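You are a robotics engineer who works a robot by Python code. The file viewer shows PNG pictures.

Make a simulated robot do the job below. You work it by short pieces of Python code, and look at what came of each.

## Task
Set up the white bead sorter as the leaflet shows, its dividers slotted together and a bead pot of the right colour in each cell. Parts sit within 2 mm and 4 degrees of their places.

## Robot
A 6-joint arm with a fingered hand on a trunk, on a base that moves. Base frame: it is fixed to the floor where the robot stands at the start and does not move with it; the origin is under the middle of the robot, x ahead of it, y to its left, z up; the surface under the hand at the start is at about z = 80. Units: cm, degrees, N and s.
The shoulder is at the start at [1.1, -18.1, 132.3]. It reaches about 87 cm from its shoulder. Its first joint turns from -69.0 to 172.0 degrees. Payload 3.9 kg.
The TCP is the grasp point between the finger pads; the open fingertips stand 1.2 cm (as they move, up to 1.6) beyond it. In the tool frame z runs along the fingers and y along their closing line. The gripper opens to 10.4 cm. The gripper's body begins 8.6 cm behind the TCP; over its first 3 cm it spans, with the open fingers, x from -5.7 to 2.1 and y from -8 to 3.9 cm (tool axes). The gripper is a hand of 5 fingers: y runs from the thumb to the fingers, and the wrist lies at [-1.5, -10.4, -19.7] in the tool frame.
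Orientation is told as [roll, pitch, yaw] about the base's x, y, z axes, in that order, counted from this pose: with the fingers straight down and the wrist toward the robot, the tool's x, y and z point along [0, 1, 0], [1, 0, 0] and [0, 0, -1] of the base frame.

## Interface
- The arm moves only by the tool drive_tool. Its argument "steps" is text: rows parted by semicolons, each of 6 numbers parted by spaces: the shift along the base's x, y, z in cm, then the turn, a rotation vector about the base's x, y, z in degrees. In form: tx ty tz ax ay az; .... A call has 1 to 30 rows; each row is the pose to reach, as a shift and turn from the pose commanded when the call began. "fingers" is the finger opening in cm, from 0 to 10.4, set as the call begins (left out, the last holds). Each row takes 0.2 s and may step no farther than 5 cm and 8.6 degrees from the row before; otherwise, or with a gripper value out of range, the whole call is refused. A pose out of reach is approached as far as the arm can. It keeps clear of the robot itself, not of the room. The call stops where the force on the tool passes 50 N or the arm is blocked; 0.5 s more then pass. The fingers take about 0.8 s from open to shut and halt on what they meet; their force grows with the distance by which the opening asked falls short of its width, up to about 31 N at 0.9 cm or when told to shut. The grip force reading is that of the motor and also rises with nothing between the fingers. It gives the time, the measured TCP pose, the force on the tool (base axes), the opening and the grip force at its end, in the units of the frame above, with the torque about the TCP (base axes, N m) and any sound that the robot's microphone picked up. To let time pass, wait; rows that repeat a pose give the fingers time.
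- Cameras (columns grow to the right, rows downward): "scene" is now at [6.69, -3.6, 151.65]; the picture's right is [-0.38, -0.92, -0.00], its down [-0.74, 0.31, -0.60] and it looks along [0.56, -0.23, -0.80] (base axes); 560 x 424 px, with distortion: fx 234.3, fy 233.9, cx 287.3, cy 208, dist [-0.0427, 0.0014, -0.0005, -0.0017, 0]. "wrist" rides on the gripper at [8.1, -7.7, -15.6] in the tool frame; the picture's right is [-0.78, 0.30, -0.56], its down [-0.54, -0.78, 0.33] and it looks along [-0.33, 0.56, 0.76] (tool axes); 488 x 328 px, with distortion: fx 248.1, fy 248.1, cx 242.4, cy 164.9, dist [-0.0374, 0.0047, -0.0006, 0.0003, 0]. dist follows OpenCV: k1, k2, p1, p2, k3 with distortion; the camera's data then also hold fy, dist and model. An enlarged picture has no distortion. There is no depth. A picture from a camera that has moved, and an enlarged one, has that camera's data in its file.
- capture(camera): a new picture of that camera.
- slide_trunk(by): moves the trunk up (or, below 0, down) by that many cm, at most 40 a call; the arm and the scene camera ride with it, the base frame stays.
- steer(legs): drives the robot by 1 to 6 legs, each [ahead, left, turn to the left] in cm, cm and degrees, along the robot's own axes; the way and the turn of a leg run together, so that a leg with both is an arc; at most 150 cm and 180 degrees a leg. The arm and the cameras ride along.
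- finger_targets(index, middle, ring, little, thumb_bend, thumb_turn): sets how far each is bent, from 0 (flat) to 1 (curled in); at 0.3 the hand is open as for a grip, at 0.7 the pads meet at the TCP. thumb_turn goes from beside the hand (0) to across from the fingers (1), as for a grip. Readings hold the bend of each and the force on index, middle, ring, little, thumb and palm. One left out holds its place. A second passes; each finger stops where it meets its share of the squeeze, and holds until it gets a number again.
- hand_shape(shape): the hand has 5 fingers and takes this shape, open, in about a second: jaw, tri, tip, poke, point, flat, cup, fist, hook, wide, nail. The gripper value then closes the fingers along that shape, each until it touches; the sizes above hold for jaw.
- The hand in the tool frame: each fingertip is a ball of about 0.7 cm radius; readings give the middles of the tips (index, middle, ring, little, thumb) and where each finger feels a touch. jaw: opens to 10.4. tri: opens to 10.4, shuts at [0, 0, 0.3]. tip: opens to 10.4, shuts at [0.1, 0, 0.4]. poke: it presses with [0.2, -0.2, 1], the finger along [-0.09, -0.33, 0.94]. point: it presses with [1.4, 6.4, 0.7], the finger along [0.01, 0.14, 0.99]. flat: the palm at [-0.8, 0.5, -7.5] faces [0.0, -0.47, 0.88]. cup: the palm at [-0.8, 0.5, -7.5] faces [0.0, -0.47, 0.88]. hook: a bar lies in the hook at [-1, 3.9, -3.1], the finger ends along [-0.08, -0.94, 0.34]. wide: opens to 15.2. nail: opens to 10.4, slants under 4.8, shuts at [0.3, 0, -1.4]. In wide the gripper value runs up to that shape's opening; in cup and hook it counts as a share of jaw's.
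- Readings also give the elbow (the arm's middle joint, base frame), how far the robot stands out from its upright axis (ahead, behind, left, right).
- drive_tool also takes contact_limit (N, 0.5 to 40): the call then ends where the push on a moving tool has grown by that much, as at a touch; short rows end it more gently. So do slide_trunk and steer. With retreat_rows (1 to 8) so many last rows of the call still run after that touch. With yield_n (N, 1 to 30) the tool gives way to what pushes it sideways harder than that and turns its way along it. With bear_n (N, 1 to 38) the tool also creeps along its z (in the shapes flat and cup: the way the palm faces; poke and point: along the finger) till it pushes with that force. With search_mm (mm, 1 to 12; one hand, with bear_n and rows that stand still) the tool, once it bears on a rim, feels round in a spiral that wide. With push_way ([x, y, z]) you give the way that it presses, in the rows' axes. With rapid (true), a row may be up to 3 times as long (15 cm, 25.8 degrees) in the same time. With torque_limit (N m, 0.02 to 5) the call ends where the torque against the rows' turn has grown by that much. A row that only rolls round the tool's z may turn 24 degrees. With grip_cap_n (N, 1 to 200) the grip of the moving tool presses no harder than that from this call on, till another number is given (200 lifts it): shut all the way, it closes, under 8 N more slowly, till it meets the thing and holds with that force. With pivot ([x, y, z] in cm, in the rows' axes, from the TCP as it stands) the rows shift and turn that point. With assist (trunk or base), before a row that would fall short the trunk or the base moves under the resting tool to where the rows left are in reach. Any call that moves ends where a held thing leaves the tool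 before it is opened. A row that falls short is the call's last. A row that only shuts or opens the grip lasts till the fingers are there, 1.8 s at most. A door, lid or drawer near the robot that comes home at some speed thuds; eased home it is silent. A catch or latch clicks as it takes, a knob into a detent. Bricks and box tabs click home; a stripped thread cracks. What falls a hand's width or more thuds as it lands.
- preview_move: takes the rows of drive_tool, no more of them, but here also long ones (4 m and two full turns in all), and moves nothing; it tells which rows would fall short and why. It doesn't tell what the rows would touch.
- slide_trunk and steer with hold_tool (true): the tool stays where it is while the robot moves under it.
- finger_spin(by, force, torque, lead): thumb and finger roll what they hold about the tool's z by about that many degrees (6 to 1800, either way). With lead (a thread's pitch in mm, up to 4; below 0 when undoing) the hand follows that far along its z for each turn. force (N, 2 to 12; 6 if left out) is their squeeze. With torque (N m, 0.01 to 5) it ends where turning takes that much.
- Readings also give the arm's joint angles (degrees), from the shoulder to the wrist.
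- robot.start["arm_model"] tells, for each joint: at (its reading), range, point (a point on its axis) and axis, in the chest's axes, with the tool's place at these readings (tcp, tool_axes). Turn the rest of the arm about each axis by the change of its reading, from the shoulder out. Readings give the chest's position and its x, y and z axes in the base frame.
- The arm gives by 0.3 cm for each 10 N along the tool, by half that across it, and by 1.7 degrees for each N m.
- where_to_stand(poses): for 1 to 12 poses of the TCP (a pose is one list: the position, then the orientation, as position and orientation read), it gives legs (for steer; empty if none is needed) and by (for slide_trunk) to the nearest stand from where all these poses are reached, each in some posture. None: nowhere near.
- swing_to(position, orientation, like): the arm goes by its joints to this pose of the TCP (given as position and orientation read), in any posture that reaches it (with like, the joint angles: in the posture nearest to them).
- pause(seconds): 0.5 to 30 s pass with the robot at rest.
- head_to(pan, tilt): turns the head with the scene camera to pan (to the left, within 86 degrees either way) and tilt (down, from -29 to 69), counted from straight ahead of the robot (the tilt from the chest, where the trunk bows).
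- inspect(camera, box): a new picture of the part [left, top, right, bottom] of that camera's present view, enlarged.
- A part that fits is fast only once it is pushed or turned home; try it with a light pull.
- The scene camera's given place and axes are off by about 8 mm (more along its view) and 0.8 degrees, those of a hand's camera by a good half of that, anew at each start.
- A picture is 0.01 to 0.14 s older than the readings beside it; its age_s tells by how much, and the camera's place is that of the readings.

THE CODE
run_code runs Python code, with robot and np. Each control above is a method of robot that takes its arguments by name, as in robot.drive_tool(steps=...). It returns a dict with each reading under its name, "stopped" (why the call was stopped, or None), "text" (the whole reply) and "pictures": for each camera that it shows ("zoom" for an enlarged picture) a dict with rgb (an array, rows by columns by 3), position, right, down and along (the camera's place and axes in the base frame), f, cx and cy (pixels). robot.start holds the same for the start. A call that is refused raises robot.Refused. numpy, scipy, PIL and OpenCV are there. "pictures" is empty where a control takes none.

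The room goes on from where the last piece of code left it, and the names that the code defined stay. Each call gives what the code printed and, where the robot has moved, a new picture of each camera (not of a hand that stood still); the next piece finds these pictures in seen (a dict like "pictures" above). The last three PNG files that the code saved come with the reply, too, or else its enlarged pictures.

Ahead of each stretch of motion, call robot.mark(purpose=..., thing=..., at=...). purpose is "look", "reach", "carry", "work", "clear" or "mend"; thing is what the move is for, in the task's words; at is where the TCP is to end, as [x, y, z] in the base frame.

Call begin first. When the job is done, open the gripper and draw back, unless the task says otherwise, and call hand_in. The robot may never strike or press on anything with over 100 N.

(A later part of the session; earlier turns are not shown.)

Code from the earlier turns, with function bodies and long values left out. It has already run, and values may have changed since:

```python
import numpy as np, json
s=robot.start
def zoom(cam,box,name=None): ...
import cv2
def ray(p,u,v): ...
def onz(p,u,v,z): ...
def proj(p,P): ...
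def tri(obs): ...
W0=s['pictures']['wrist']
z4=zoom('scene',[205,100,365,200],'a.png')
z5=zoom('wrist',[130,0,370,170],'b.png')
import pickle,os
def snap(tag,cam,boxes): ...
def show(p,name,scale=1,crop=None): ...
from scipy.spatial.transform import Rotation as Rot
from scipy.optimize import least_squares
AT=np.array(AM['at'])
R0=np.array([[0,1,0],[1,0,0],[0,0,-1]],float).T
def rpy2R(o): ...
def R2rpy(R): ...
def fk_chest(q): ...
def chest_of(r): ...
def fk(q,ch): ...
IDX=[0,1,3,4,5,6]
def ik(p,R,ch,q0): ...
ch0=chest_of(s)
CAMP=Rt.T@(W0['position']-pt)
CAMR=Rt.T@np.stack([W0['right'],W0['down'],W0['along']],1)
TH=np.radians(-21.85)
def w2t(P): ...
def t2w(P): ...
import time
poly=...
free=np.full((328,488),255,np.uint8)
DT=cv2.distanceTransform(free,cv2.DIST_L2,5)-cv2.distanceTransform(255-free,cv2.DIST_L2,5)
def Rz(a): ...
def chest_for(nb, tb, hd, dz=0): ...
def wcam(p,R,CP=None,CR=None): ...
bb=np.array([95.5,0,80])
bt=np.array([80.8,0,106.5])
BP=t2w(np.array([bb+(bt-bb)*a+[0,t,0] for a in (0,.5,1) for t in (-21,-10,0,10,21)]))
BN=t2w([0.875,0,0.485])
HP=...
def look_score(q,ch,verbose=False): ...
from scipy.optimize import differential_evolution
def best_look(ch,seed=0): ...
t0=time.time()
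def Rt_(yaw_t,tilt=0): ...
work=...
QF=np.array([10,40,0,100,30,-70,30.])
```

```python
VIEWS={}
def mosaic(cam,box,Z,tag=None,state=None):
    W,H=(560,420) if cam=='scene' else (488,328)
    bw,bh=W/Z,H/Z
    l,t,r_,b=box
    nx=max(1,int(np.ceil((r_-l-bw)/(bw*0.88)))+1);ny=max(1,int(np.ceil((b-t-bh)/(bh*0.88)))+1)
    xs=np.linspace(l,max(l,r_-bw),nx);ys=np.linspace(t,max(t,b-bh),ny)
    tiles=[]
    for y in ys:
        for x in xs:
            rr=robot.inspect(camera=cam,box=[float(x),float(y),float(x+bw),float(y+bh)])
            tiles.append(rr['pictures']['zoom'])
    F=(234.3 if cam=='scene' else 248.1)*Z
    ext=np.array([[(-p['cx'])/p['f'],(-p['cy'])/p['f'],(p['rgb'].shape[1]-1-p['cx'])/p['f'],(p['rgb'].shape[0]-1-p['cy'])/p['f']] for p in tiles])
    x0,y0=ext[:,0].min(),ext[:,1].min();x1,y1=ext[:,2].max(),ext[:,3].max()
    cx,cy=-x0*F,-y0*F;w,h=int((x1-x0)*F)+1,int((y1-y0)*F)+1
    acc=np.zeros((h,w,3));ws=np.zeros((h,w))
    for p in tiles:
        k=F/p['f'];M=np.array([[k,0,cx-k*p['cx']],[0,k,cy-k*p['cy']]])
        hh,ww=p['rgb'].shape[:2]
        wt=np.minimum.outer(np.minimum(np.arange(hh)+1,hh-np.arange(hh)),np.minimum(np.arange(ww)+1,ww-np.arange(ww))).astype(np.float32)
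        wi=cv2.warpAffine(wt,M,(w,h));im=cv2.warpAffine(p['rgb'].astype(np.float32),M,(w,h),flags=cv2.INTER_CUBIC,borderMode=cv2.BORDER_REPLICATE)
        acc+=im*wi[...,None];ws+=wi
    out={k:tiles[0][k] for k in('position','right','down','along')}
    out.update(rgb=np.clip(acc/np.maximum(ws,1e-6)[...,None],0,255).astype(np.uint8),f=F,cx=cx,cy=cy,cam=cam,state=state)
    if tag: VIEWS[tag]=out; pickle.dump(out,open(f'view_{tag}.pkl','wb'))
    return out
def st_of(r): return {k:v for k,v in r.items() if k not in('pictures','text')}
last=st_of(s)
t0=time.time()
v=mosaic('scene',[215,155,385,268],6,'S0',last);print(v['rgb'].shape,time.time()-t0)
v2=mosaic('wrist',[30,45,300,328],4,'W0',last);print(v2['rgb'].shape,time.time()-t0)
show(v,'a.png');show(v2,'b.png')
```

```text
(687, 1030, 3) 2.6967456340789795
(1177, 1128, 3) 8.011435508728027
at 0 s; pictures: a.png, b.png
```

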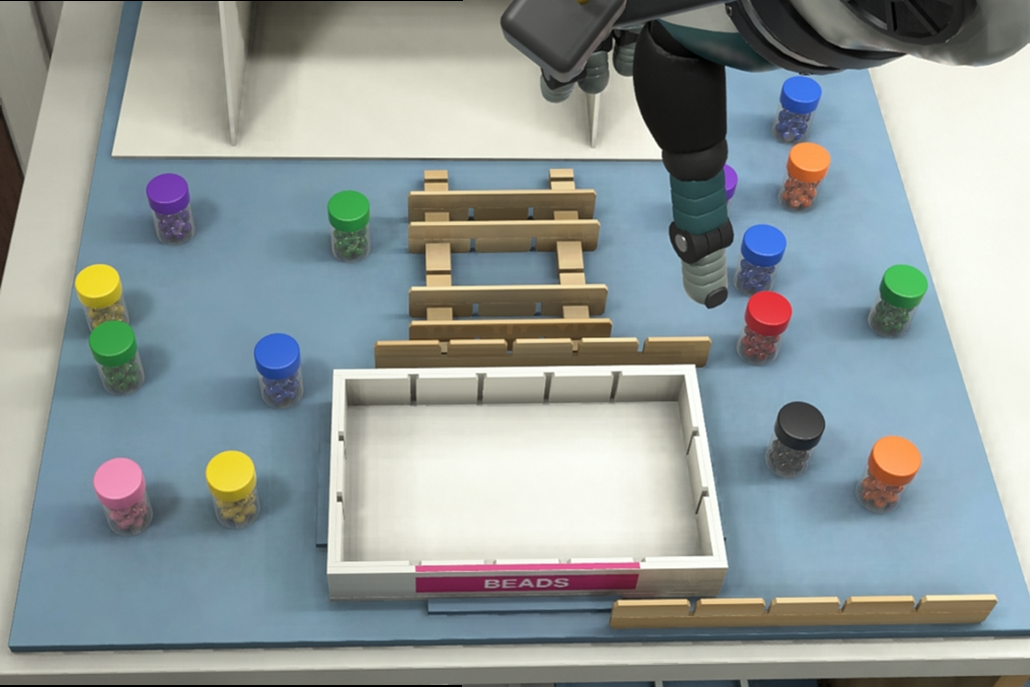

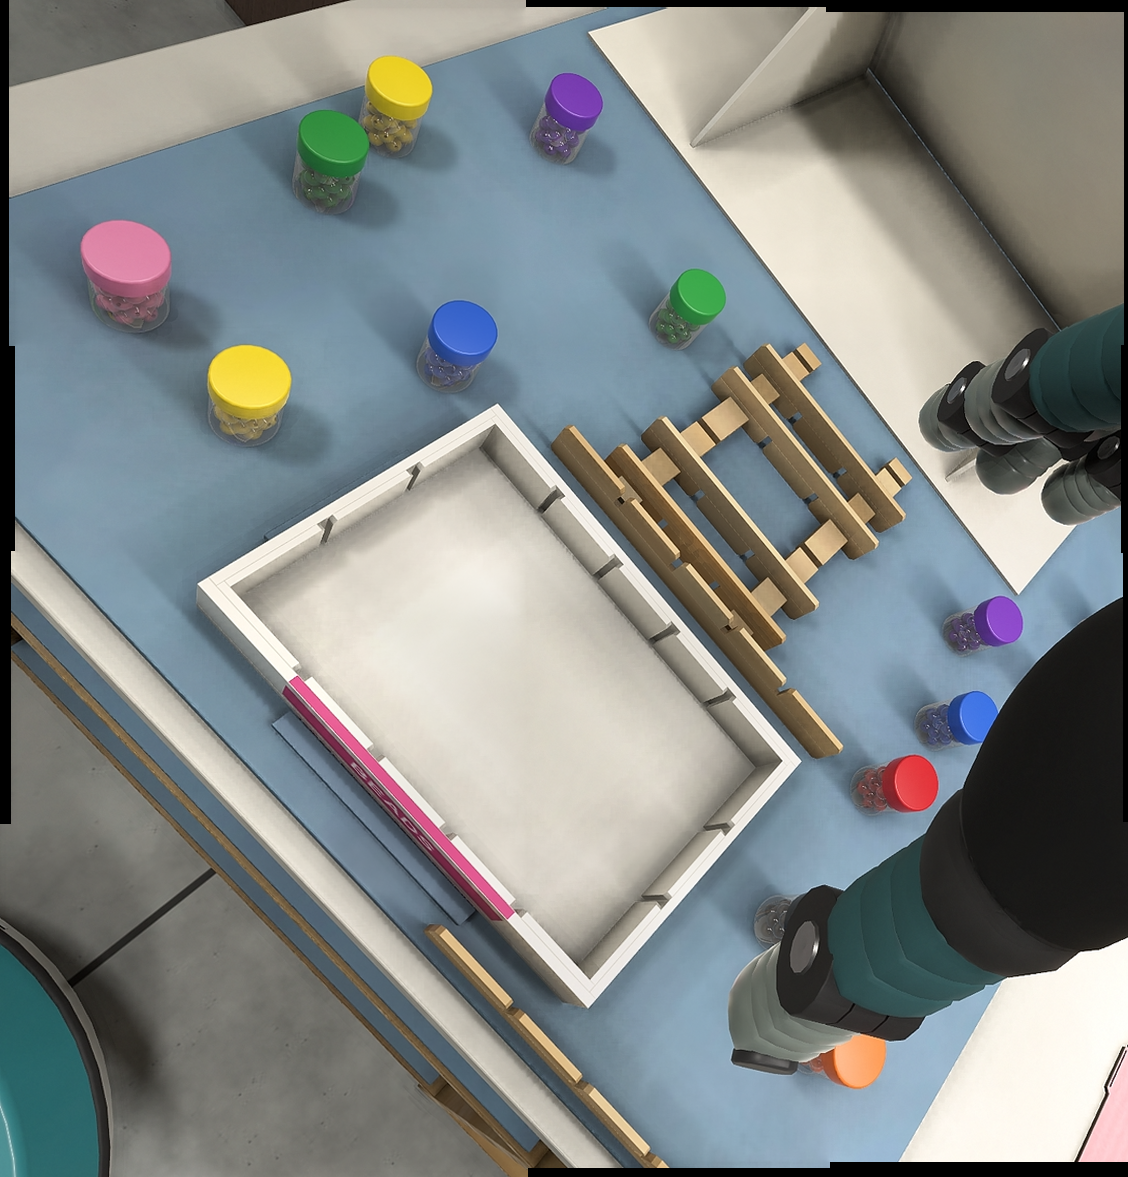

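```python
def flip(q):
    q=np.array(q,float).copy();q[4]=(q[4]+360)%360-180;q[5]=-q[5];q[6]=(q[6]+360)%360-180;return q
def look_score(q,ch,verbose=False):
    p,R,pts=fk(q,ch);c=wcam(p,R)
    d=c['position']-BP;dist=np.linalg.norm(d,axis=1)
    if ((-d)@c['along']).min()<3: return -1e3
    res=1488/dist*(d@BN)/dist
    uv=proj(c,BP);uc=np.clip(uv,0,[487,327]);m=DT[uc[:,1].astype(int),uc[:,0].astype(int)]-np.linalg.norm(uv-uc,axis=1)
    H=w2t(p+HP@R.T);A=w2t(pts[3:])
    pen=np.maximum(0,H[:,0]-94).sum()+np.maximum(0,111-H[:,2]).sum()+np.maximum(0,A[:,0]-88).sum()+np.maximum(0,118-A[1:,2]).sum()
    if verbose: print('cam',w2t(c['position']),'res',res.min(),res.mean(),'margin',m.min(),'pen',pen,'tcp',w2t(p),R2rpy(R),'q',q,'hand n max',H[:,0].max(),'z min',H[:,2].min(),'wrist',A[2])
    return res.min()+.3*res.mean()-0.1*np.maximum(0,8-m).sum()-3*pen-0.005*np.abs(q-QF).sum()
def best_look(ch,seed=0):
    def f(x):
        q=np.zeros(7);q[IDX]=x;return -look_score(q,ch)
    b=[(0,140),(-10,100),(20,110),(-100,120),(-108,0),(-100,150)]
    r=differential_evolution(f,b,seed=seed,maxiter=150,popsize=15,polish=False,tol=1e-4)
    q=np.zeros(7);q[IDX]=r.x;look_score(q,ch,True);return q
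for st in [(6,0,0),(6,0,8)]:
    for sd in (0,1): ql=best_look(chest_for(*st),sd)
print(flip(AT))
ch=chest_for(6,0,8)
for a in np.linspace(0,1,11):
    q=AT+(ql-AT)*a;p,R,pts=fk(q,ch);print(round(a,1),w2t(p),w2t(pts[5]))
```

```text
cam [ 87.17  -4.47 135.38] res 7.692033932115043 16.846953936762947 margin 7.990699768066406 pen 0.0 tcp [ 80.99   1.23 118.1 ] [ 14.03  46.95 -94.94] q [ 87.17   7.69   0.    20.06   9.91 -96.09  98.75] hand n max 89.83918432773913 z min 111.00250072160495 wrist [ 76.94  -6.9  138.54]
cam [ 87.33  -5.29 135.4 ] res 7.669220987951423 16.89794392428543 margin 7.990699768066406 pen 0.0 tcp [ 81.5    0.9  118.17] [ 14.53  47.53 -97.34] q [ 87.06   8.01   0.    20.25  10.04 -95.43 101.2 ] hand n max 90.01589683582507 z min 111.00842217546312 wrist [ 76.99  -7.25 138.51]
cam [ 88.81  -1.98 134.68] res 8.632838979521864 18.31905926718256 margin 7.990699768066406 pen 0.0 tcp [ 81.31   2.14 117.47] [  7.48  43.99 -96.76] q [  86.73   14.82    0.     20.5     7.75 -101.03   96.78] hand n max 91.49399909516207 z min 111.00588077707667 wrist [ 78.94  -4.66 138.65]
cam [ 88.86  -2.14 134.66] res 8.63551919592619 18.35343003292414 margin 8.0 pen 0.0 tcp [ 81.36   2.05 117.47] [  7.37  44.06 -97.26] q [  86.97   14.89    0.     20.01    7.71 -100.81   97.09] hand n max 91.54399152716705 z min 111.0022593552083 wrist [ 78.97  -4.74 138.65]
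[ 21.94  51.73   0.   126.7   49.87 -98.44  28.22]
0.0 [ 53.53  -1.67 111.5 ] [ 45.19  -8.13 131.23]
0.1 [ 56.31   7.57 120.37] [ 49.69  -8.98 133.89]
0.2 [ 60.31  11.1  133.95] [ 54.14 -10.27 136.35]
0.3 [ 66.69   7.04 147.34] [ 58.53 -11.75 138.36]
0.4 [ 75.25  -2.6  155.07] [ 62.8  -13.13 139.75]
0.5 [ 84.33 -12.88 154.46] [ 66.91 -14.05 140.48]
0.6 [ 91.63 -19.03 146.85] [ 70.7  -14.22 140.6 ]
0.7 [ 95.3  -18.96 136.21] [ 74.02 -13.39 140.26]
0.8 [ 94.56 -13.65 126.48] [ 76.64 -11.47 139.69]
0.9 [ 89.64  -5.72 119.98] [ 78.36  -8.52 139.09]
1.0 [ 81.36   2.05 117.47] [ 78.97  -4.74 138.65]
at 0 s; pictures: none, as the robot has not moved
```

```python
QLOOK=ql.copy()
pl,Rl,_=fk(QLOOK,chest_for(6,0,8))
# pre-look pose, given for the present stand
Rpre=Rz(-8)@Rl
Rmid=Rot.from_rotvec(0.6*Rot.from_matrix(Rpre@R0.T).as_rotvec()).as_matrix()@R0
pmid=t2w([55,-8,124])
q,e=ik(pmid,Rmid,ch0,QLOOK);print(q,e,R2rpy(Rmid))
for a in np.linspace(0,1,6):
    qq=AT+(q-AT)*a;p,R,pts=fk(qq,ch0);print(round(a,1),w2t(p),w2t(pts[5]))
for Rf in (0.0,0.3,0.6,1.0):
  Rm=Rot.from_rotvec(Rf*Rot.from_matrix(Rpre@R0.T).as_rotvec()).as_matrix()@R0
  for P in ([55,-8,124],[60,-8,118],[55,-8,114]):
    print(Rf,P,ik(t2w(P),Rm,ch0,QLOOK))
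```

```text
[ 103.83    9.77    0.      2.     -1.83 -114.51   52.83] 13.577516929293962 [ 15.92  25.1  -59.09]
0.0 [ 46.69  -8.17 111.5 ] [ 37.54 -13.41 131.23]
0.2 [ 57.75   2.82 136.09] [ 47.59 -17.06 137.45]
0.4 [ 70.21 -14.84 158.58] [ 56.43 -20.89 142.03]
0.6 [ 82.19 -33.8  149.34] [ 63.97 -21.75 144.53]
0.8 [ 81.42 -25.41 129.21] [ 68.96 -17.79 146.15]
1.0 [ 64.25  -7.03 126.37] [ 69.36  -9.97 147.95]
0.0 [55, -8, 124] (array([  41.11,   32.37,    0.  ,  125.95,   43.82, -115.  ,   24.98]), np.float64(3.585070047717906))
0.0 [60, -8, 118] (array([  43.91,   16.23,    0.  ,  110.12,   18.18, -115.  ,    6.27]), np.float64(0.42519653029281135))
0.0 [55, -8, 114] (array([  32.21,   16.82,    0.  ,  122.83,   19.23, -115.  ,   10.39]), np.float64(0.5936956475156692))
0.3 [55, -8, 124] (array([ 104.49,    9.32,    0.  ,    2.  ,   -0.16, -107.92,   21.32]), np.float64(14.917124490489584))
0.3 [60, -8, 118] (array([  43.49,   16.41,    0.  ,  106.7 ,   13.65, -115.  ,   35.98]), np.float64(2.9645352576718507))
0.3 [55, -8, 114] (array([  30.28,   21.84,    0.  ,  121.44,   22.91, -115.  ,   45.06]), np.float64(3.0419690791006224))
0.6 [55, -8, 124] (array([ 103.83,    9.77,    0.  ,    2.  ,   -1.83, -114.51,   52.83]), np.float64(13.577516929293962))
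0.6 [60, -8, 118] (array([  39.09,   27.25,    0.  ,  109.05,   33.05, -115.  ,   77.61]), np.float64(5.6164846734364255))
0.6 [55, -8, 114] (array([  27.05,   34.57,    0.  ,  122.53,   43.34, -115.  ,   88.99]), np.float64(4.812279516304879))
1.0 [55, -8, 124] (array([ 102.57,   12.54,    0.  ,    2.  ,    5.02, -115.  ,   92.87]), np.float64(13.179017528944263))
1.0 [60, -8, 118] (array([  97.2 ,   13.38,    0.  ,    2.  ,    6.3 , -112.68,   94.28]), np.float64(9.720939032348378))
1.0 [55, -8, 114] (array([  92.4 ,   13.14,    0.  ,    2.  ,    7.95, -115.  ,   92.89]), np.float64(13.369665540625588))
at 0 s; pictures: none, as the robot has not moved
```

```python
def seg_dev(P,a,b):
    d=b-a;t=np.clip((P-a)@d/(d@d),0,1);return np.linalg.norm(P-a-t[:,None]*d,axis=1)
chN=chest_for(6,0,8)
def sw(x,verbose=False):
    q=np.zeros(7);q[IDX]=x
    P=np.array([fk(AT+(q-AT)*a,ch0)[0] for a in np.linspace(0,1,13)])
    dev=seg_dev(P,P[0],P[-1]).max()
    P2=np.array([fk(q+(QLOOK-q)*a,chN)[0] for a in np.linspace(0,1,7)])
    L=np.linalg.norm(np.diff(P,axis=0),axis=1).sum()+np.linalg.norm(np.diff(P2,axis=0),axis=1).sum()
    nmax=w2t(P)[:,0].max();n2=w2t(P2)[:,0].max()
    if verbose: print(q,'dev',dev,'L',L,'nmax',nmax,n2);print(w2t(P));print(w2t(P2))
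    return L+10*max(0,dev-16)+10*max(0,nmax-66)+10*max(0,n2-84)+10*max(0,116-P2[:,2].min())+0.1*np.abs(q-QLOOK).sum()
r=differential_evolution(sw,[(0,90),(0,70),(50,135),(-30,60),(-110,-30),(0,110)],seed=0,maxiter=60,popsize=10,polish=False)
sw(r.x,True)
```

```text
[ 25.54   1.15   0.   134.42  53.15 -39.2  103.26] dev 16.00064846044165 L 140.5617570938055 nmax 49.95803647542739 84.84237222651146
[[ 46.69  -8.17 111.5 ]
 [ 41.91   0.97 115.77]
 [ 36.67   6.72 123.46]
 [ 32.76   8.2  132.86]
 [ 31.51   5.99 141.77]
 [ 33.23   1.8  148.37]
 [ 37.15  -2.28 151.82]
 [ 41.88  -4.72 152.4 ]
 [ 46.05  -4.94 151.14]
 [ 48.82  -3.21 149.15]
 [ 49.96  -0.17 147.25]
 [ 49.51   3.61 145.8 ]
 [ 47.5    7.74 144.85]]
[[ 52.12  14.2  144.85]
 [ 63.31  19.94 139.43]
 [ 73.13  21.88 133.37]
 [ 80.54  20.1  127.46]
 [ 84.61  15.38 122.47]
 [ 84.84   8.93 118.99]
 [ 81.36   2.05 117.47]]
at 0 s; pictures: none, as the robot has not moved
```

```python
def best_look2(ch,seed=0):
    def f(x):
        q=np.zeros(7);q[IDX]=x;return -(look_score(q,ch)+0.005*np.abs(q-QF).sum()-0.012*np.abs(q-AT).sum())
    b=[(0,140),(-10,100),(22,110),(-156,-60),(0,108),(-165,0)]
    r=differential_evolution(f,b,seed=seed,maxiter=200,popsize=15,polish=False,tol=1e-4)
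    q=np.zeros(7);q[IDX]=r.x;look_score(q,ch,True);return q
for st in [(6,0,4),(6,0,8),(6,2,8)]:
    QL=best_look2(chest_for(*st))
chN=chest_for(6,0,8);QL=best_look2(chN)
def cart_path(p0,R0_,p1,R1,n):
    rv=Rot.from_matrix(R1@R0_.T).as_rotvec()
    return [(p0+(p1-p0)*a,Rot.from_rotvec(rv*a).as_matrix()@R0_) for a in np.linspace(0,1,n+1)[1:]]
pS,RS,_=fk(AT,chN);pL,RL,_=fk(QL,chN)
q=AT.copy()
for p,R in cart_path(pS,RS,pL,RL,8):
    q,e=ik(p,R,chN,q);print(w2t(p),q,round(e,2))
print('joint path')
for a in np.linspace(0,1,9):
    q=AT+(QL-AT)*a;p,R,pts=fk(q,chN);H=w2t(p+HP@R.T);print(w2t(p),R2rpy(R),H[:,0].max().round(1),H[:,2].min().round(1))
qg,e=ik(t2w([50,-14,106]),Rt_(0),chN,QF);print('pregrasp',qg,e)
for fr in (1,.6,.4,.2):
    qa=AT+(QL-AT)*fr
    P=np.array([fk(qa+(qg-qa)*a,chN)[0] for a in np.linspace(0,1,11)])
    print(fr,seg_dev(P,P[0],P[-1]).max());print(w2t(P).T)
```

```text
cam [ 86.4   -9.77 134.96] res 6.868527471821559 16.01223054976962 margin 7.990699768066406 pen 0.0 tcp [ 77.9   -5.27 118.32] [ 13.78  51.51 -76.43] q [  79.71   31.63    0.     26.62 -155.98  106.66 -113.88] hand n max 88.8720861381179 z min 111.00579276270784 wrist [ 77.65 -15.53 138.2 ]
cam [ 87.51 -10.86 134.59] res 7.14437851622675 16.74383158080668 margin 7.796899795532227 pen 0.0 tcp [ 78.41  -6.6  118.21] [ 10.99  52.3  -77.76] q [  80.41   37.35    0.     24.14 -156.    107.95 -116.36] hand n max 90.12788633733209 z min 111.01774357881796 wrist [ 78.96 -16.74 138.14]
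cam [ 87.67 -11.46 134.54] res 7.133227546338178 16.778417479107393 margin 7.796899795532227 pen 0.0 tcp [ 78.67  -6.87 118.2 ] [ 10.43  52.33 -80.58] q [  80.43   39.41    0.     23.71 -155.91  107.93 -116.02] hand n max 90.29839270001742 z min 111.03520247691975 wrist [ 78.9  -16.97 138.15]
cam [ 87.51 -10.86 134.59] res 7.14437851622675 16.74383158080668 margin 7.796899795532227 pen 0.0 tcp [ 78.41  -6.6  118.21] [ 10.99  52.3  -77.76] q [  80.41   37.35    0.     24.14 -156.    107.95 -116.36] hand n max 90.12788633733209 z min 111.01774357881796 wrist [ 78.96 -16.74 138.14]
[ 56.64  -2.29 112.34] [  27.25   49.44    0.    118.04 -130.33  103.13 -146.84] 0.0
[ 59.75  -2.9  113.18] [  32.66   47.19    0.    108.79 -131.49  107.34 -142.09] 0.0
[ 62.86  -3.52 114.02] [  38.25   45.11    0.     98.9  -133.42  110.86 -137.42] 0.0
[ 65.97  -4.13 114.85] [  44.15   43.23    0.     88.27 -136.    113.54 -132.78] 0.0
[ 69.08  -4.75 115.69] [  50.41   41.66    0.     76.74 -138.97  115.   -128.09] 0.06
[ 72.19  -5.37 116.53] [  57.37   40.29    0.     63.84 -142.39  115.   -123.45] 0.21
[ 75.3   -5.98 117.37] [  66.52   38.71    0.     48.08 -147.89  114.13 -119.27] 0.0
[ 78.41  -6.6  118.21] [  80.41   37.35    0.     24.14 -156.    107.95 -116.36] 0.0
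joint path
[ 53.53  -1.67 111.5 ] [-0.13 -0.01  8.  ] 62.8 110.4
[ 60.46  -2.84 113.37] [ 5.83  1.23 -6.14] 69.4 111.5
[ 66.33  -4.43 115.  ] [ 11.82   4.73 -19.06] 74.4 112.1
[ 71.08  -6.09 116.26] [ 17.03  10.37 -30.52] 79.5 112.2
[ 74.72  -7.48 117.1 ] [ 20.83  17.76 -40.53] 83.3 111.9
[ 77.25  -8.34 117.57] [ 22.75  26.32 -49.41] 85.6 111.4
[ 78.71  -8.49 117.8 ] [ 22.31  35.42 -57.82] 86.6 110.9
[ 79.09  -7.89 117.96] [ 18.76  44.36 -66.79] 88.1 110.7
[ 78.41  -6.6  118.21] [ 10.99  52.3  -77.76] 90.1 111.0
pregrasp [  -0.94   24.88    0.    144.      0.2  -115.     37.53] 2.695190087455121
1 28.487932429506145
[[ 78.41  85.95  88.9   87.33  83.48  79.88  77.56  75.39  71.1   63.04  51.42]
 [ -6.6   -1.02   3.21   3.88   0.25  -6.23 -12.63 -16.3  -16.44 -14.41 -12.8 ]
 [118.21 122.34 130.48 139.29 145.39 146.47 141.93 132.93 121.96 111.9  105.06]]
0.6 32.20285517849315
[[ 76.83  78.85  76.79  72.73  69.48  68.66  69.7   70.29  67.96  61.45  51.42]
 [ -8.22   0.95   7.32   8.28   3.79  -3.71 -10.79 -14.91 -15.56 -14.11 -12.8 ]
 [117.5  122.84 131.27 140.15 146.46 147.78 143.28 134.09 122.79 112.35 105.06]]
0.4 33.82988122360869
[[ 71.9   71.29  67.49  63.24  61.25  62.45  65.47  67.59  66.31  60.64  51.42]
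 [ -6.4    3.78  10.21  10.6    5.43  -2.53  -9.85 -14.17 -15.1  -13.96 -12.8 ]
 [116.46 121.67 130.15 139.43 146.31 148.12 143.85 134.65 123.21 112.58 105.06]]
0.2 35.13675721318064
[[ 64.11  61.13  56.23  52.54  52.4   55.93  61.08  64.78  64.61  59.81  51.42]
 [ -3.77   6.56  12.46  12.15   6.5   -1.63  -8.98 -13.42 -14.62 -13.8  -12.8 ]
 [114.39 119.41 128.17 138.16 145.88 148.32 144.37 135.2  123.64 112.82 105.06]]
at 0 s; pictures: none, as the robot has not moved
```

```python
def plane(p,a,b):
    o,d1=ray(p,*a);_,d2=ray(p,*b);n=np.cross(d1,d2);return o,n/np.linalg.norm(n)
o,n=plane(z5,(305,0),(459,226))
for uv in [(60,99),(484,102)]:
    oo,d=ray(z4,*uv);t=((o-oo)@n)/(d@n);print('board top',w2t(oo+t*d))
def rows_from(poses,p0,R0_):
    out=[]
    for p,R in poses:
        rv=np.degrees(Rot.from_matrix(R@R0_.T).as_rotvec());d=p-p0
        out.append(' '.join(f'{x:.3f}' for x in np.r_[d,rv]))
    return '; '.join(out)
def rep(r):
    global last
    last=st_of(r)
    print('stopped',r['stopped'],'| t',r['time_s'],'| tcp(table)',w2t(r['position']),'rpy',r['orientation'],'| F',w2t(r['ft_force']),'T',r['torque'],'| w',r['gripper_width'],'gf',r['gripper_force'],'| ff',r['finger forces'],'| q',r['joint angles'])
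robot.mark(purpose='look',thing='leaflet',at=[float(x) for x in pS])
r=robot.steer(legs=[[5.4,-2.6,8]])
print(r['text']);rep(r)
```

```text
board top [ 69.68  17.43 113.48]
board top [ 68.37 -17.93 113.67]
time_s: 1.7
position: [48.92, -21.51, 111.25]
orientation: [0.3, 0.0, 8.1]
ft_force: [-0.8, 0.1, 0.0]
torque: [0.0, 0.01, -0.02]
gripper_width: 10.37
gripper_force: 0.0
shape: jaw
bend: [0.3, 0.3, 0.3, 0.3, 0.3, 0.97]
finger forces: [0.0, 0.0, 0.1, 0.0, 0.0, 0.1]
fingertips: [[0.59, 5.83, 0.27], [-1.1, 5.88, 0.37], [-2.84, 5.83, -0.05], [-4.32, 5.68, -1.85], [-0.05, -5.91, 0.18]]
joint angles: [21.9, 51.8, 0.0, 126.7, -130.0, 98.4, -151.7]
elbow: [23.17, -44.08, 114.55]
trunk travel left (down, up): [-42.5, 3.2]
robot x, y, heading: [5.16, -2.24, 8.0]
stands out: [47.9, 32.5, 28.4, 52.5]
chest position: [2.71, -2.87, 132.24]
chest axes: [[0.99, 0.1413, -0.0044], [-0.1413, 0.99, 0.0035], [0.0048, -0.0028, 1.0]]
head pan, tilt: [-22.6, 52.6]
stopped None | t 1.7 | tcp(table) [ 53.41  -1.76 111.25] rpy [0.3, 0.0, 8.1] | F [-0.78 -0.2   0.  ] T [0.0, 0.01, -0.02] | w 10.37 gf 0.0 | ff [0.0, 0.0, 0.1, 0.0, 0.0, 0.1] | q [21.9, 51.8, 0.0, 126.7, -130.0, 98.4, -151.7]
at 2 s; pictures: scene, wrist
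```

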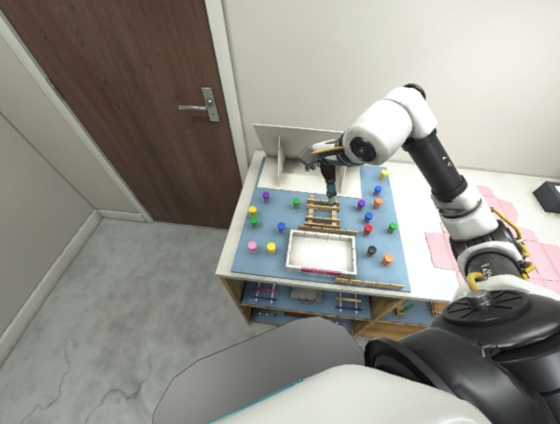

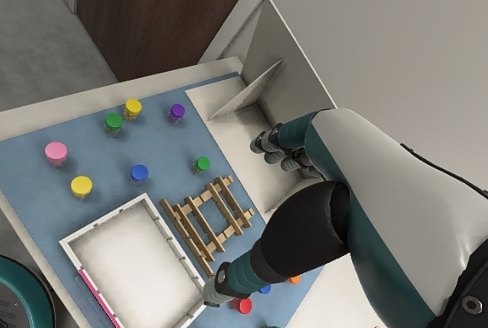

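```python
v=mosaic('scene',[228,155,412,296],6,'S1',last)
v2=mosaic('wrist',[30,80,310,328],4,'W1',last)
za=zoom('scene',[240,110,333,180]);zb=zoom('wrist',[200,0,380,130])
show(v,'a.png');show(za,'b.png',1.5);show(zb,'c.png',1.5)
```

```text
at 2 s; pictures: a.png, b.png, c.png
```

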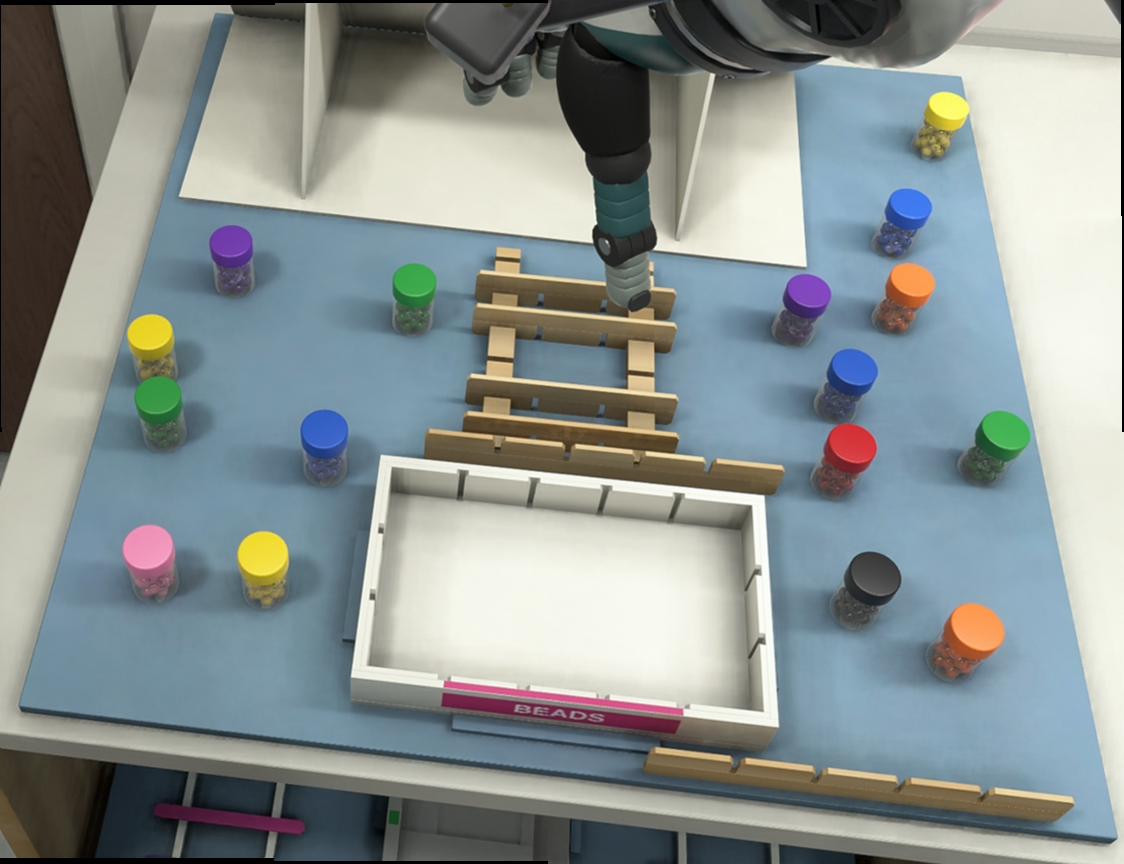

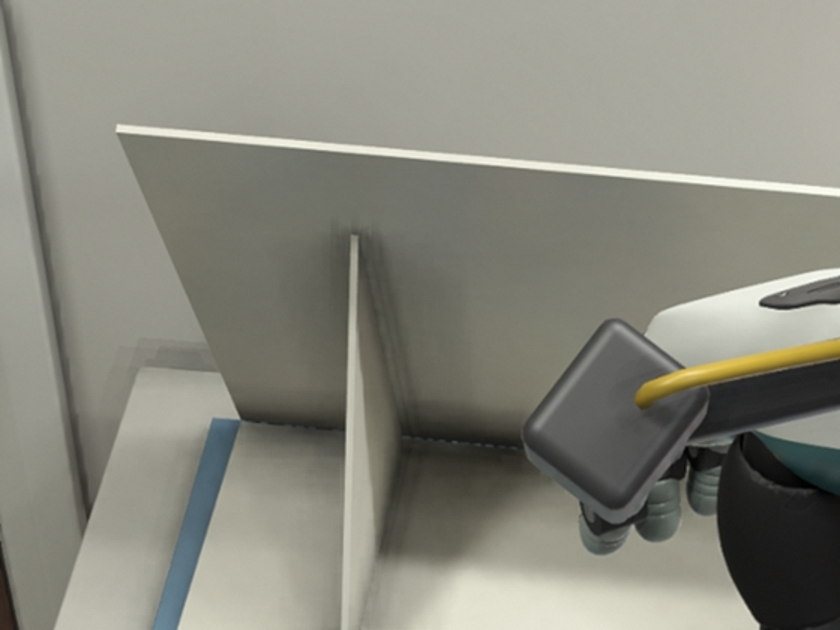

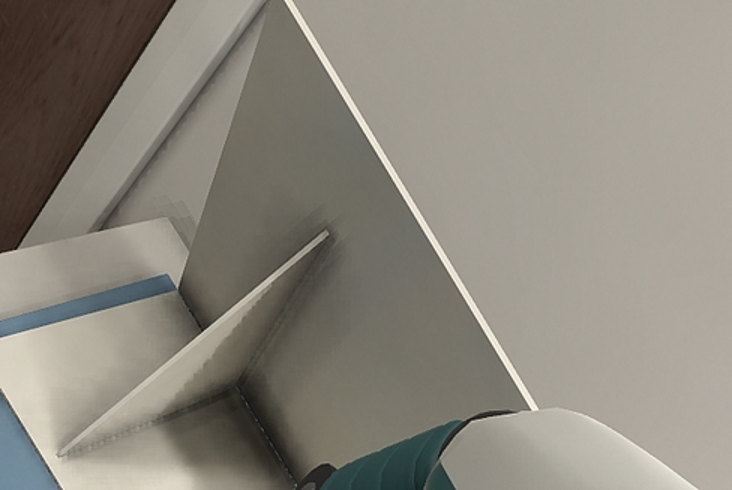

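```python
k=1.5
for nm,obs in dict(supTop=[(za,354/k,236/k),(zb,326/k,233/k),(z4,155,134),(z5,258,14)],
  boardBL=[(za,241/k,420/k),(zb,178/k,290/k),(z4,120,215)],
  topL=[(za,117/k,128/k),(z4,60,99),(zb,278/k,-16/k)],
  tableBL=[(za,140/k,367/k),(zb,167/k,217/k),(z4,79,200),(z5,177,34)]).items():
    X,e=tri(obs);print(nm,w2t(X),np.round(e,2))
o,n=plane(zb,(288/k,0),(536/k,408/k))
for p_,uv in [(za,(117/k,128/k)),(z4,(60,99)),(z4,(484,102))]:
    oo,d=ray(p_,*uv);t=((o-oo)@n)/(d@n);print('board top',w2t(oo+t*d))
```

```text
supTop [ 73.71  10.45 108.04] [0.28 0.69 0.57 0.6 ]
boardBL [82.69 17.38 91.97] [0.56 1.54 0.98]
topL [ 73.14  18.23 111.82] [0.17 0.42 0.59]
tableBL [89.5  23.45 89.12] [0.89 1.25 1.26 1.09]
board top [ 69.37  17.23 114.19]
board top [ 65.53  16.21 116.03]
board top [ 62.11 -16.17 117.59]
at 2 s; pictures: none, as the robot has not moved
```

```python
show(VIEWS['W1'],'a.png')
```

```text
at 2 s; pictures: a.png
```

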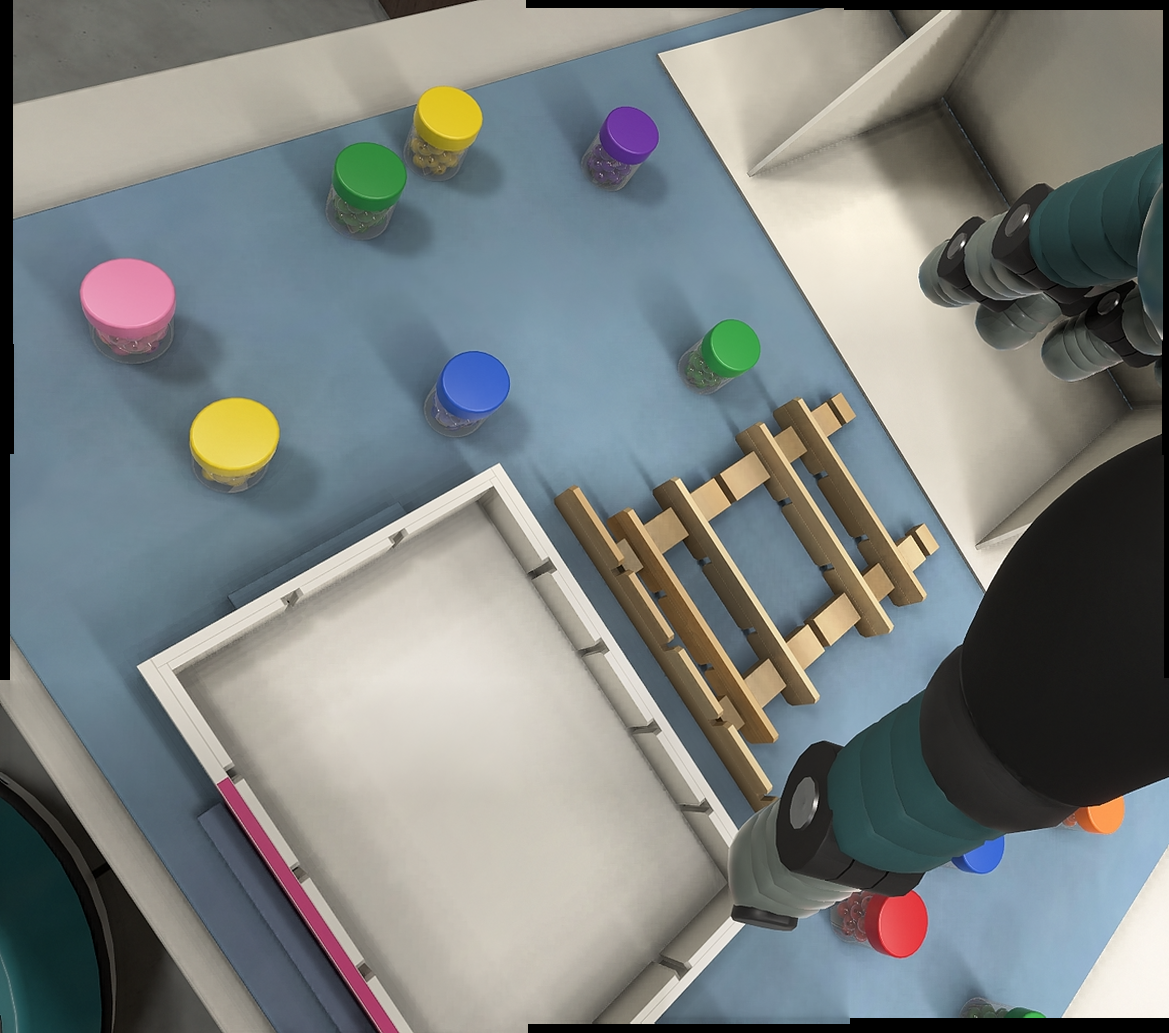

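```python
CAL={'scene':np.zeros(6),'wrist':np.zeros(6)}
def cor(p,cal=None,cam=None):
    cam=cam or p.get('cam');c=(cal or CAL)[cam]
    A=np.stack([p['right'],p['down'],p['along']],1)
    U,_,Vt=np.linalg.svd(A);A=U@Vt
    q=dict(p);q['position']=np.array(p['position'])+A@c[:3]
    B=A@Rot.from_rotvec(np.radians(c[3:6])).as_matrix()
    q['right'],q['down'],q['along']=B[:,0],B[:,1],B[:,2]
    return q
for p_,c_ in((za,'scene'),(z4,'scene'),(zb,'wrist'),(z5,'wrist')): p_['cam']=c_
VIEWS.update(za=za,z4=z4,zb=zb,z5=z5)
OBS={'tBL':dict(S0=(333,370),W0=(497,404),S1=(380,456),W1=(499,464)),
'tBR':dict(S0=(695,365),W0=(801,761),S1=(764,493)),
'tFL':dict(S0=(327,574),W0=(197,583),S1=(352,677),W1=(137,665)),
'tFR':dict(S0=(727,567),W0=(590,1006),S1=(778,727)),
'pFL':dict(S0=(112,155),W0=(588,32),S1=(180,196),W1=(658,54)),
'pFR':dict(W0=(1018,593),S1=(806,265)),
'pink':dict(S0=(119,478),W0=(126,253),S1=(149,547),W1=(128,293)),
'yellowL2':dict(S0=(230,471),W0=(249,376),S1=(263,554),W1=(235,431)),
'blueL':dict(S0=(277,351),W0=(463,327),S1=(324,429),W1=(475,380)),
'greenL1':dict(S0=(349,206),W0=(700,292),S1=(414,281),W1=(734,346)),
'purpleL':dict(S0=(167,188),W0=(575,96),S1=(231,242),W1=(630,130)),
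'red':dict(S0=(769,308),W0=(914,781),S1=(851,443),W1=(902,923)),
'supTop':dict(za=(236,157.3),zb=(217.3,155.3),z4=(155,134),z5=(258,14)),
'boardBL':dict(za=(160.7,280),zb=(118.7,193.3),z4=(120,215)),
'topL':dict(za=(78,85.3),z4=(60,99),zb=(185,-10.7)),
}
names=list(OBS)
X0=np.array([tri([(VIEWS[v],*uv) for v,uv in OBS[n].items()])[0] for n in names])
print(w2t(X0))
groups=[['tBL','tBR','tFL','tFR'],['pFL','pFR','boardBL'],['pink','yellowL2','blueL','greenL1','purpleL','red']]
def res(x):
    cal={'scene':x[:6],'wrist':x[6:12]};X=x[12:].reshape(-1,3);out=[]
    V={k:cor(v,cal) for k,v in VIEWS.items()}
    for i,n in enumerate(names):
        for v,uv in OBS[n].items(): out+=list((proj(V[v],X[i])[0]-uv)/1.2)
    for g in groups:
        z=np.array([X[names.index(n),2] for n in g]);out+=list((z-z.mean())/0.05)
    out+=list(x[:3]/0.6)+list(x[3:6]/0.6)+list(x[6:9]/0.35)+list(x[9:12]/0.35)
    return np.array(out)
r=least_squares(res,np.r_[np.zeros(12),X0.ravel()])
print(r.cost,len(r.fun),r.x[:12])
C=np.linalg.inv(r.jac.T@r.jac);sd=np.sqrt(np.diag(C))
for i,n in enumerate(names): print(n,w2t(r.x[12+3*i:15+3*i]),sd[12+3*i:15+3*i])
CAL={'scene':r.x[:6],'wrist':r.x[6:12]}
```

```text
[[ 58.33   5.64  80.23]
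 [ 64.9  -20.09  69.81]
 [ 43.69   5.35  80.99]
 [ 45.77 -18.64  76.14]
 [ 74.01  20.25  84.62]
 [ 66.81 -16.86  92.19]
 [ 48.73  17.12  83.82]
 [ 49.59  11.11  82.78]
 [ 58.32   9.    82.64]
 [ 70.02   4.86  83.17]
 [ 68.54  15.81  87.01]
 [ 63.92 -23.52  78.83]
 [ 73.71  10.45 108.04]
 [ 82.66  17.38  91.99]
 [ 73.13  18.24 111.82]]
21.251167097472397 133 [-0.03 -0.27  0.23  0.92 -0.39 -0.92 -0.03  0.54 -0.32 -0.16 -0.33 -0.21]
tBL [55.94  5.13 85.56] [0.34 0.37 0.45]
tBR [ 56.53 -15.89  85.55] [0.37 0.5  0.46]
tFL [42.78  4.82 85.57] [0.26 0.32 0.45]
tFR [ 43.37 -16.18  85.54] [0.3  0.45 0.45]
pFL [75.84 21.35 83.06] [0.54 0.38 0.57]
pFR [ 75.88 -19.66  83.06] [0.54 0.64 0.58]
pink [47.85 16.22 86.73] [0.28 0.29 0.45]
yellowL2 [48.37 10.31 86.72] [0.28 0.31 0.45]
blueL [56.45  8.41 86.73] [0.33 0.35 0.45]
greenL1 [67.78  4.73 86.74] [0.41 0.41 0.45]
purpleL [69.19 16.28 86.74] [0.42 0.37 0.45]
red [ 59.79 -20.42  86.74] [0.39 0.54 0.45]
supTop [ 82.61  13.11 103.02] [0.67 0.42 0.49]
boardBL [94.67 21.47 83.06] [0.72 0.47 0.58]
topL [ 79.68  21.26 108.75] [0.59 0.37 0.42]
at 2 s; pictures: none, as the robot has not moved
```

```python
bb=np.array([94.7,0.8,83]);bt=np.array([79.7,0.8,108.8])
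BP=t2w(np.array([bb+(bt-bb)*a+[0,t,0] for a in (0,.5,1) for t in (-20.5,-10,0,10,20.5)]))
def look_score(q,ch,verbose=False):
    p,R,pts=fk(q,ch);c=wcam(p,R)
    d=c['position']-BP;dist=np.linalg.norm(d,axis=1)
    if ((-d)@c['along']).min()<3: return -1e3
    res=1488/dist*(d@BN)/dist
    uv=proj(c,BP);uc=np.clip(uv,0,[487,327]);m=DT[uc[:,1].astype(int),uc[:,0].astype(int)]-np.linalg.norm(uv-uc,axis=1)
    H=w2t(p+HP@R.T);A=w2t(pts[3:])
    pen=np.maximum(0,H[:,0]-92).sum()+np.maximum(0,113.5-H[:,2]).sum()+np.maximum(0,A[:,0]-88).sum()+np.maximum(0,120-A[1:,2]).sum()
    if verbose: print('cam',w2t(c['position']),'res',res.min(),res.mean(),'margin',m.min(),'pen',pen,'tcp',w2t(p),R2rpy(R),'q',q,'hand n max',H[:,0].max(),'z min',H[:,2].min(),'wrist',A[2])
    return res.min()+.3*res.mean()-0.1*np.maximum(0,8-m).sum()-3*pen-0.005*np.abs(q-QF).sum()
chN=chest_of(last)
QL=best_look2(chN)
def cur():
    return np.array(last['position'],float),rpy2R(last['orientation'])
p0,R0c=cur();q0=np.array(last['joint angles'])
pf,Rf_,_=fk(q0,chN);off=p0-pf
poses=[]
N=16
for a in np.linspace(0,1,N+1)[1:]:
    b=0.5*a+0.5*(3*a*a-2*a**3)
    p,R,pts=fk(q0+(QL-q0)*b,chN);p=p+off+[0,0,1.2*np.sin(np.pi*b)];poses.append((p,R));H=w2t(p+HP@R.T);print(w2t(p),H[:,0].max().round(1),H[:,2].min().round(1))
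steps=rows_from(poses,p0,R0c)
print(robot.preview_move(steps=steps)['text'])
```

```text
cam [ 87.66 -14.67 136.93] res 6.996729490984549 16.718062055473606 margin 7.990699768066406 pen 0.0 tcp [ 79.33  -8.53 120.74] [ 10.84  53.45 -88.42] q [  82.75   39.65    0.     24.   -155.97  107.95 -107.57] hand n max 90.28598201242448 z min 113.50022541048008 wrist [ 78.2  -18.95 140.5 ]
[ 55.61  -2.04 112.03] 64.9 110.7
[ 58.3   -2.5  113.02] 67.4 111.4
[ 61.3   -3.16 114.18] 70.1 112.2
[ 64.44  -4.02 115.42] 72.7 112.9
[ 67.54  -5.05 116.66] 75.5 113.5
[ 70.46  -6.16 117.81] 78.7 113.9
[ 73.09  -7.29 118.79] 81.4 114.2
[ 75.33  -8.32 119.55] 83.6 114.2
[ 77.14  -9.16 120.08] 85.2 114.0
[ 78.51  -9.76 120.39] 86.2 113.8
[ 79.45 -10.08 120.53] 86.6 113.5
[ 79.99 -10.14 120.56] 87.0 113.3
[ 80.2   -9.98 120.53] 88.5 113.1
[ 80.16  -9.68 120.48] 89.6 113.1
[ 79.96  -9.31 120.44] 90.3 113.1
[ 79.7   -8.95 120.41] 90.7 113.2
every row is in reach
fingertips at the last pose, as now bent (base frame): [[71.3, -41.1, 115.9], [69.7, -40.9, 115.6], [67.9, -41.0, 115.6], [66.1, -42.2, 116.7], [70.5, -34.1, 125.3]]
at 2 s; pictures: scene, wrist
```

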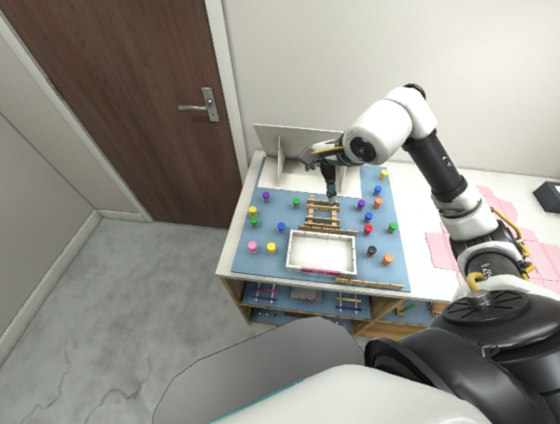

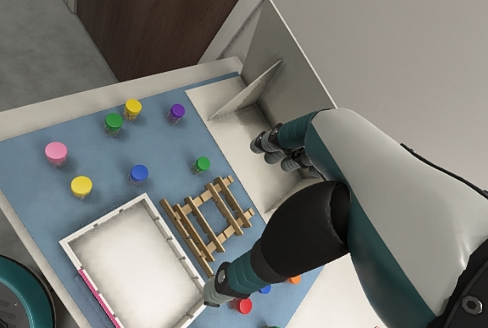

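```python
poses=[]
N=20
for a in np.linspace(0,1,N+1)[1:]:
    b=0.5*a+0.5*(3*a*a-2*a**3)
    p,R,pts=fk(q0+(QL-q0)*b,chN);p=p+off+[0,0,1.5*np.sin(np.pi*b)+0.4*b];poses.append((p,R))
steps=rows_from(poses,p0,R0c)
robot.mark(purpose='look',thing='leaflet',at=[float(x) for x in poses[-1][0]])
r=robot.drive_tool(steps=steps);rep(r)
CMD=poses[-1]
```

```text
stopped None | t 7.2 | tcp(table) [ 79.48  -8.77 120.94] rpy [10.5, 53.4, -88.5] | F [-0.3  -0.33 -0.6 ] T [0.01, -0.02, 0.01] | w 10.37 gf 0.0 | ff [0.0, 0.0, 0.0, 0.0, 0.1, 0.0] | q [82.5, 39.5, 0.0, 25.8, -155.9, 109.3, -106.9]
at 7 s; pictures: scene, wrist
```

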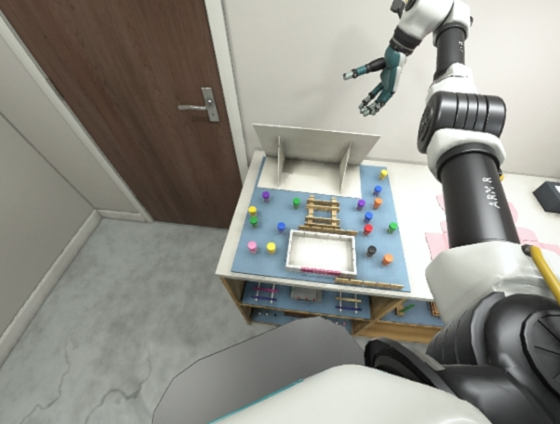

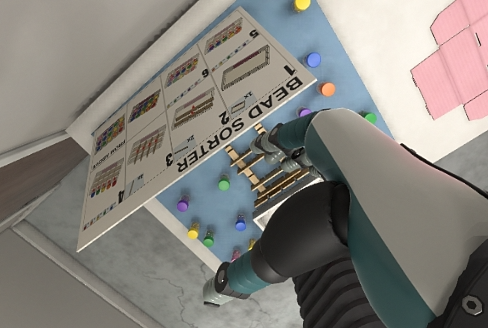

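```python
vL=mosaic('wrist',[70,0,325,258],6,'WL',last)
v=mosaic('scene',[228,115,412,296],6,'S2',last)
v3=mosaic('wrist',[160,0,390,270],4,'W2',last)
show(vL,'a.png',0.7);show(v,'b.png');print(vL['rgb'].shape)
```

```text
(1593, 1585, 3)
at 7 s; pictures: a.png, b.png
```

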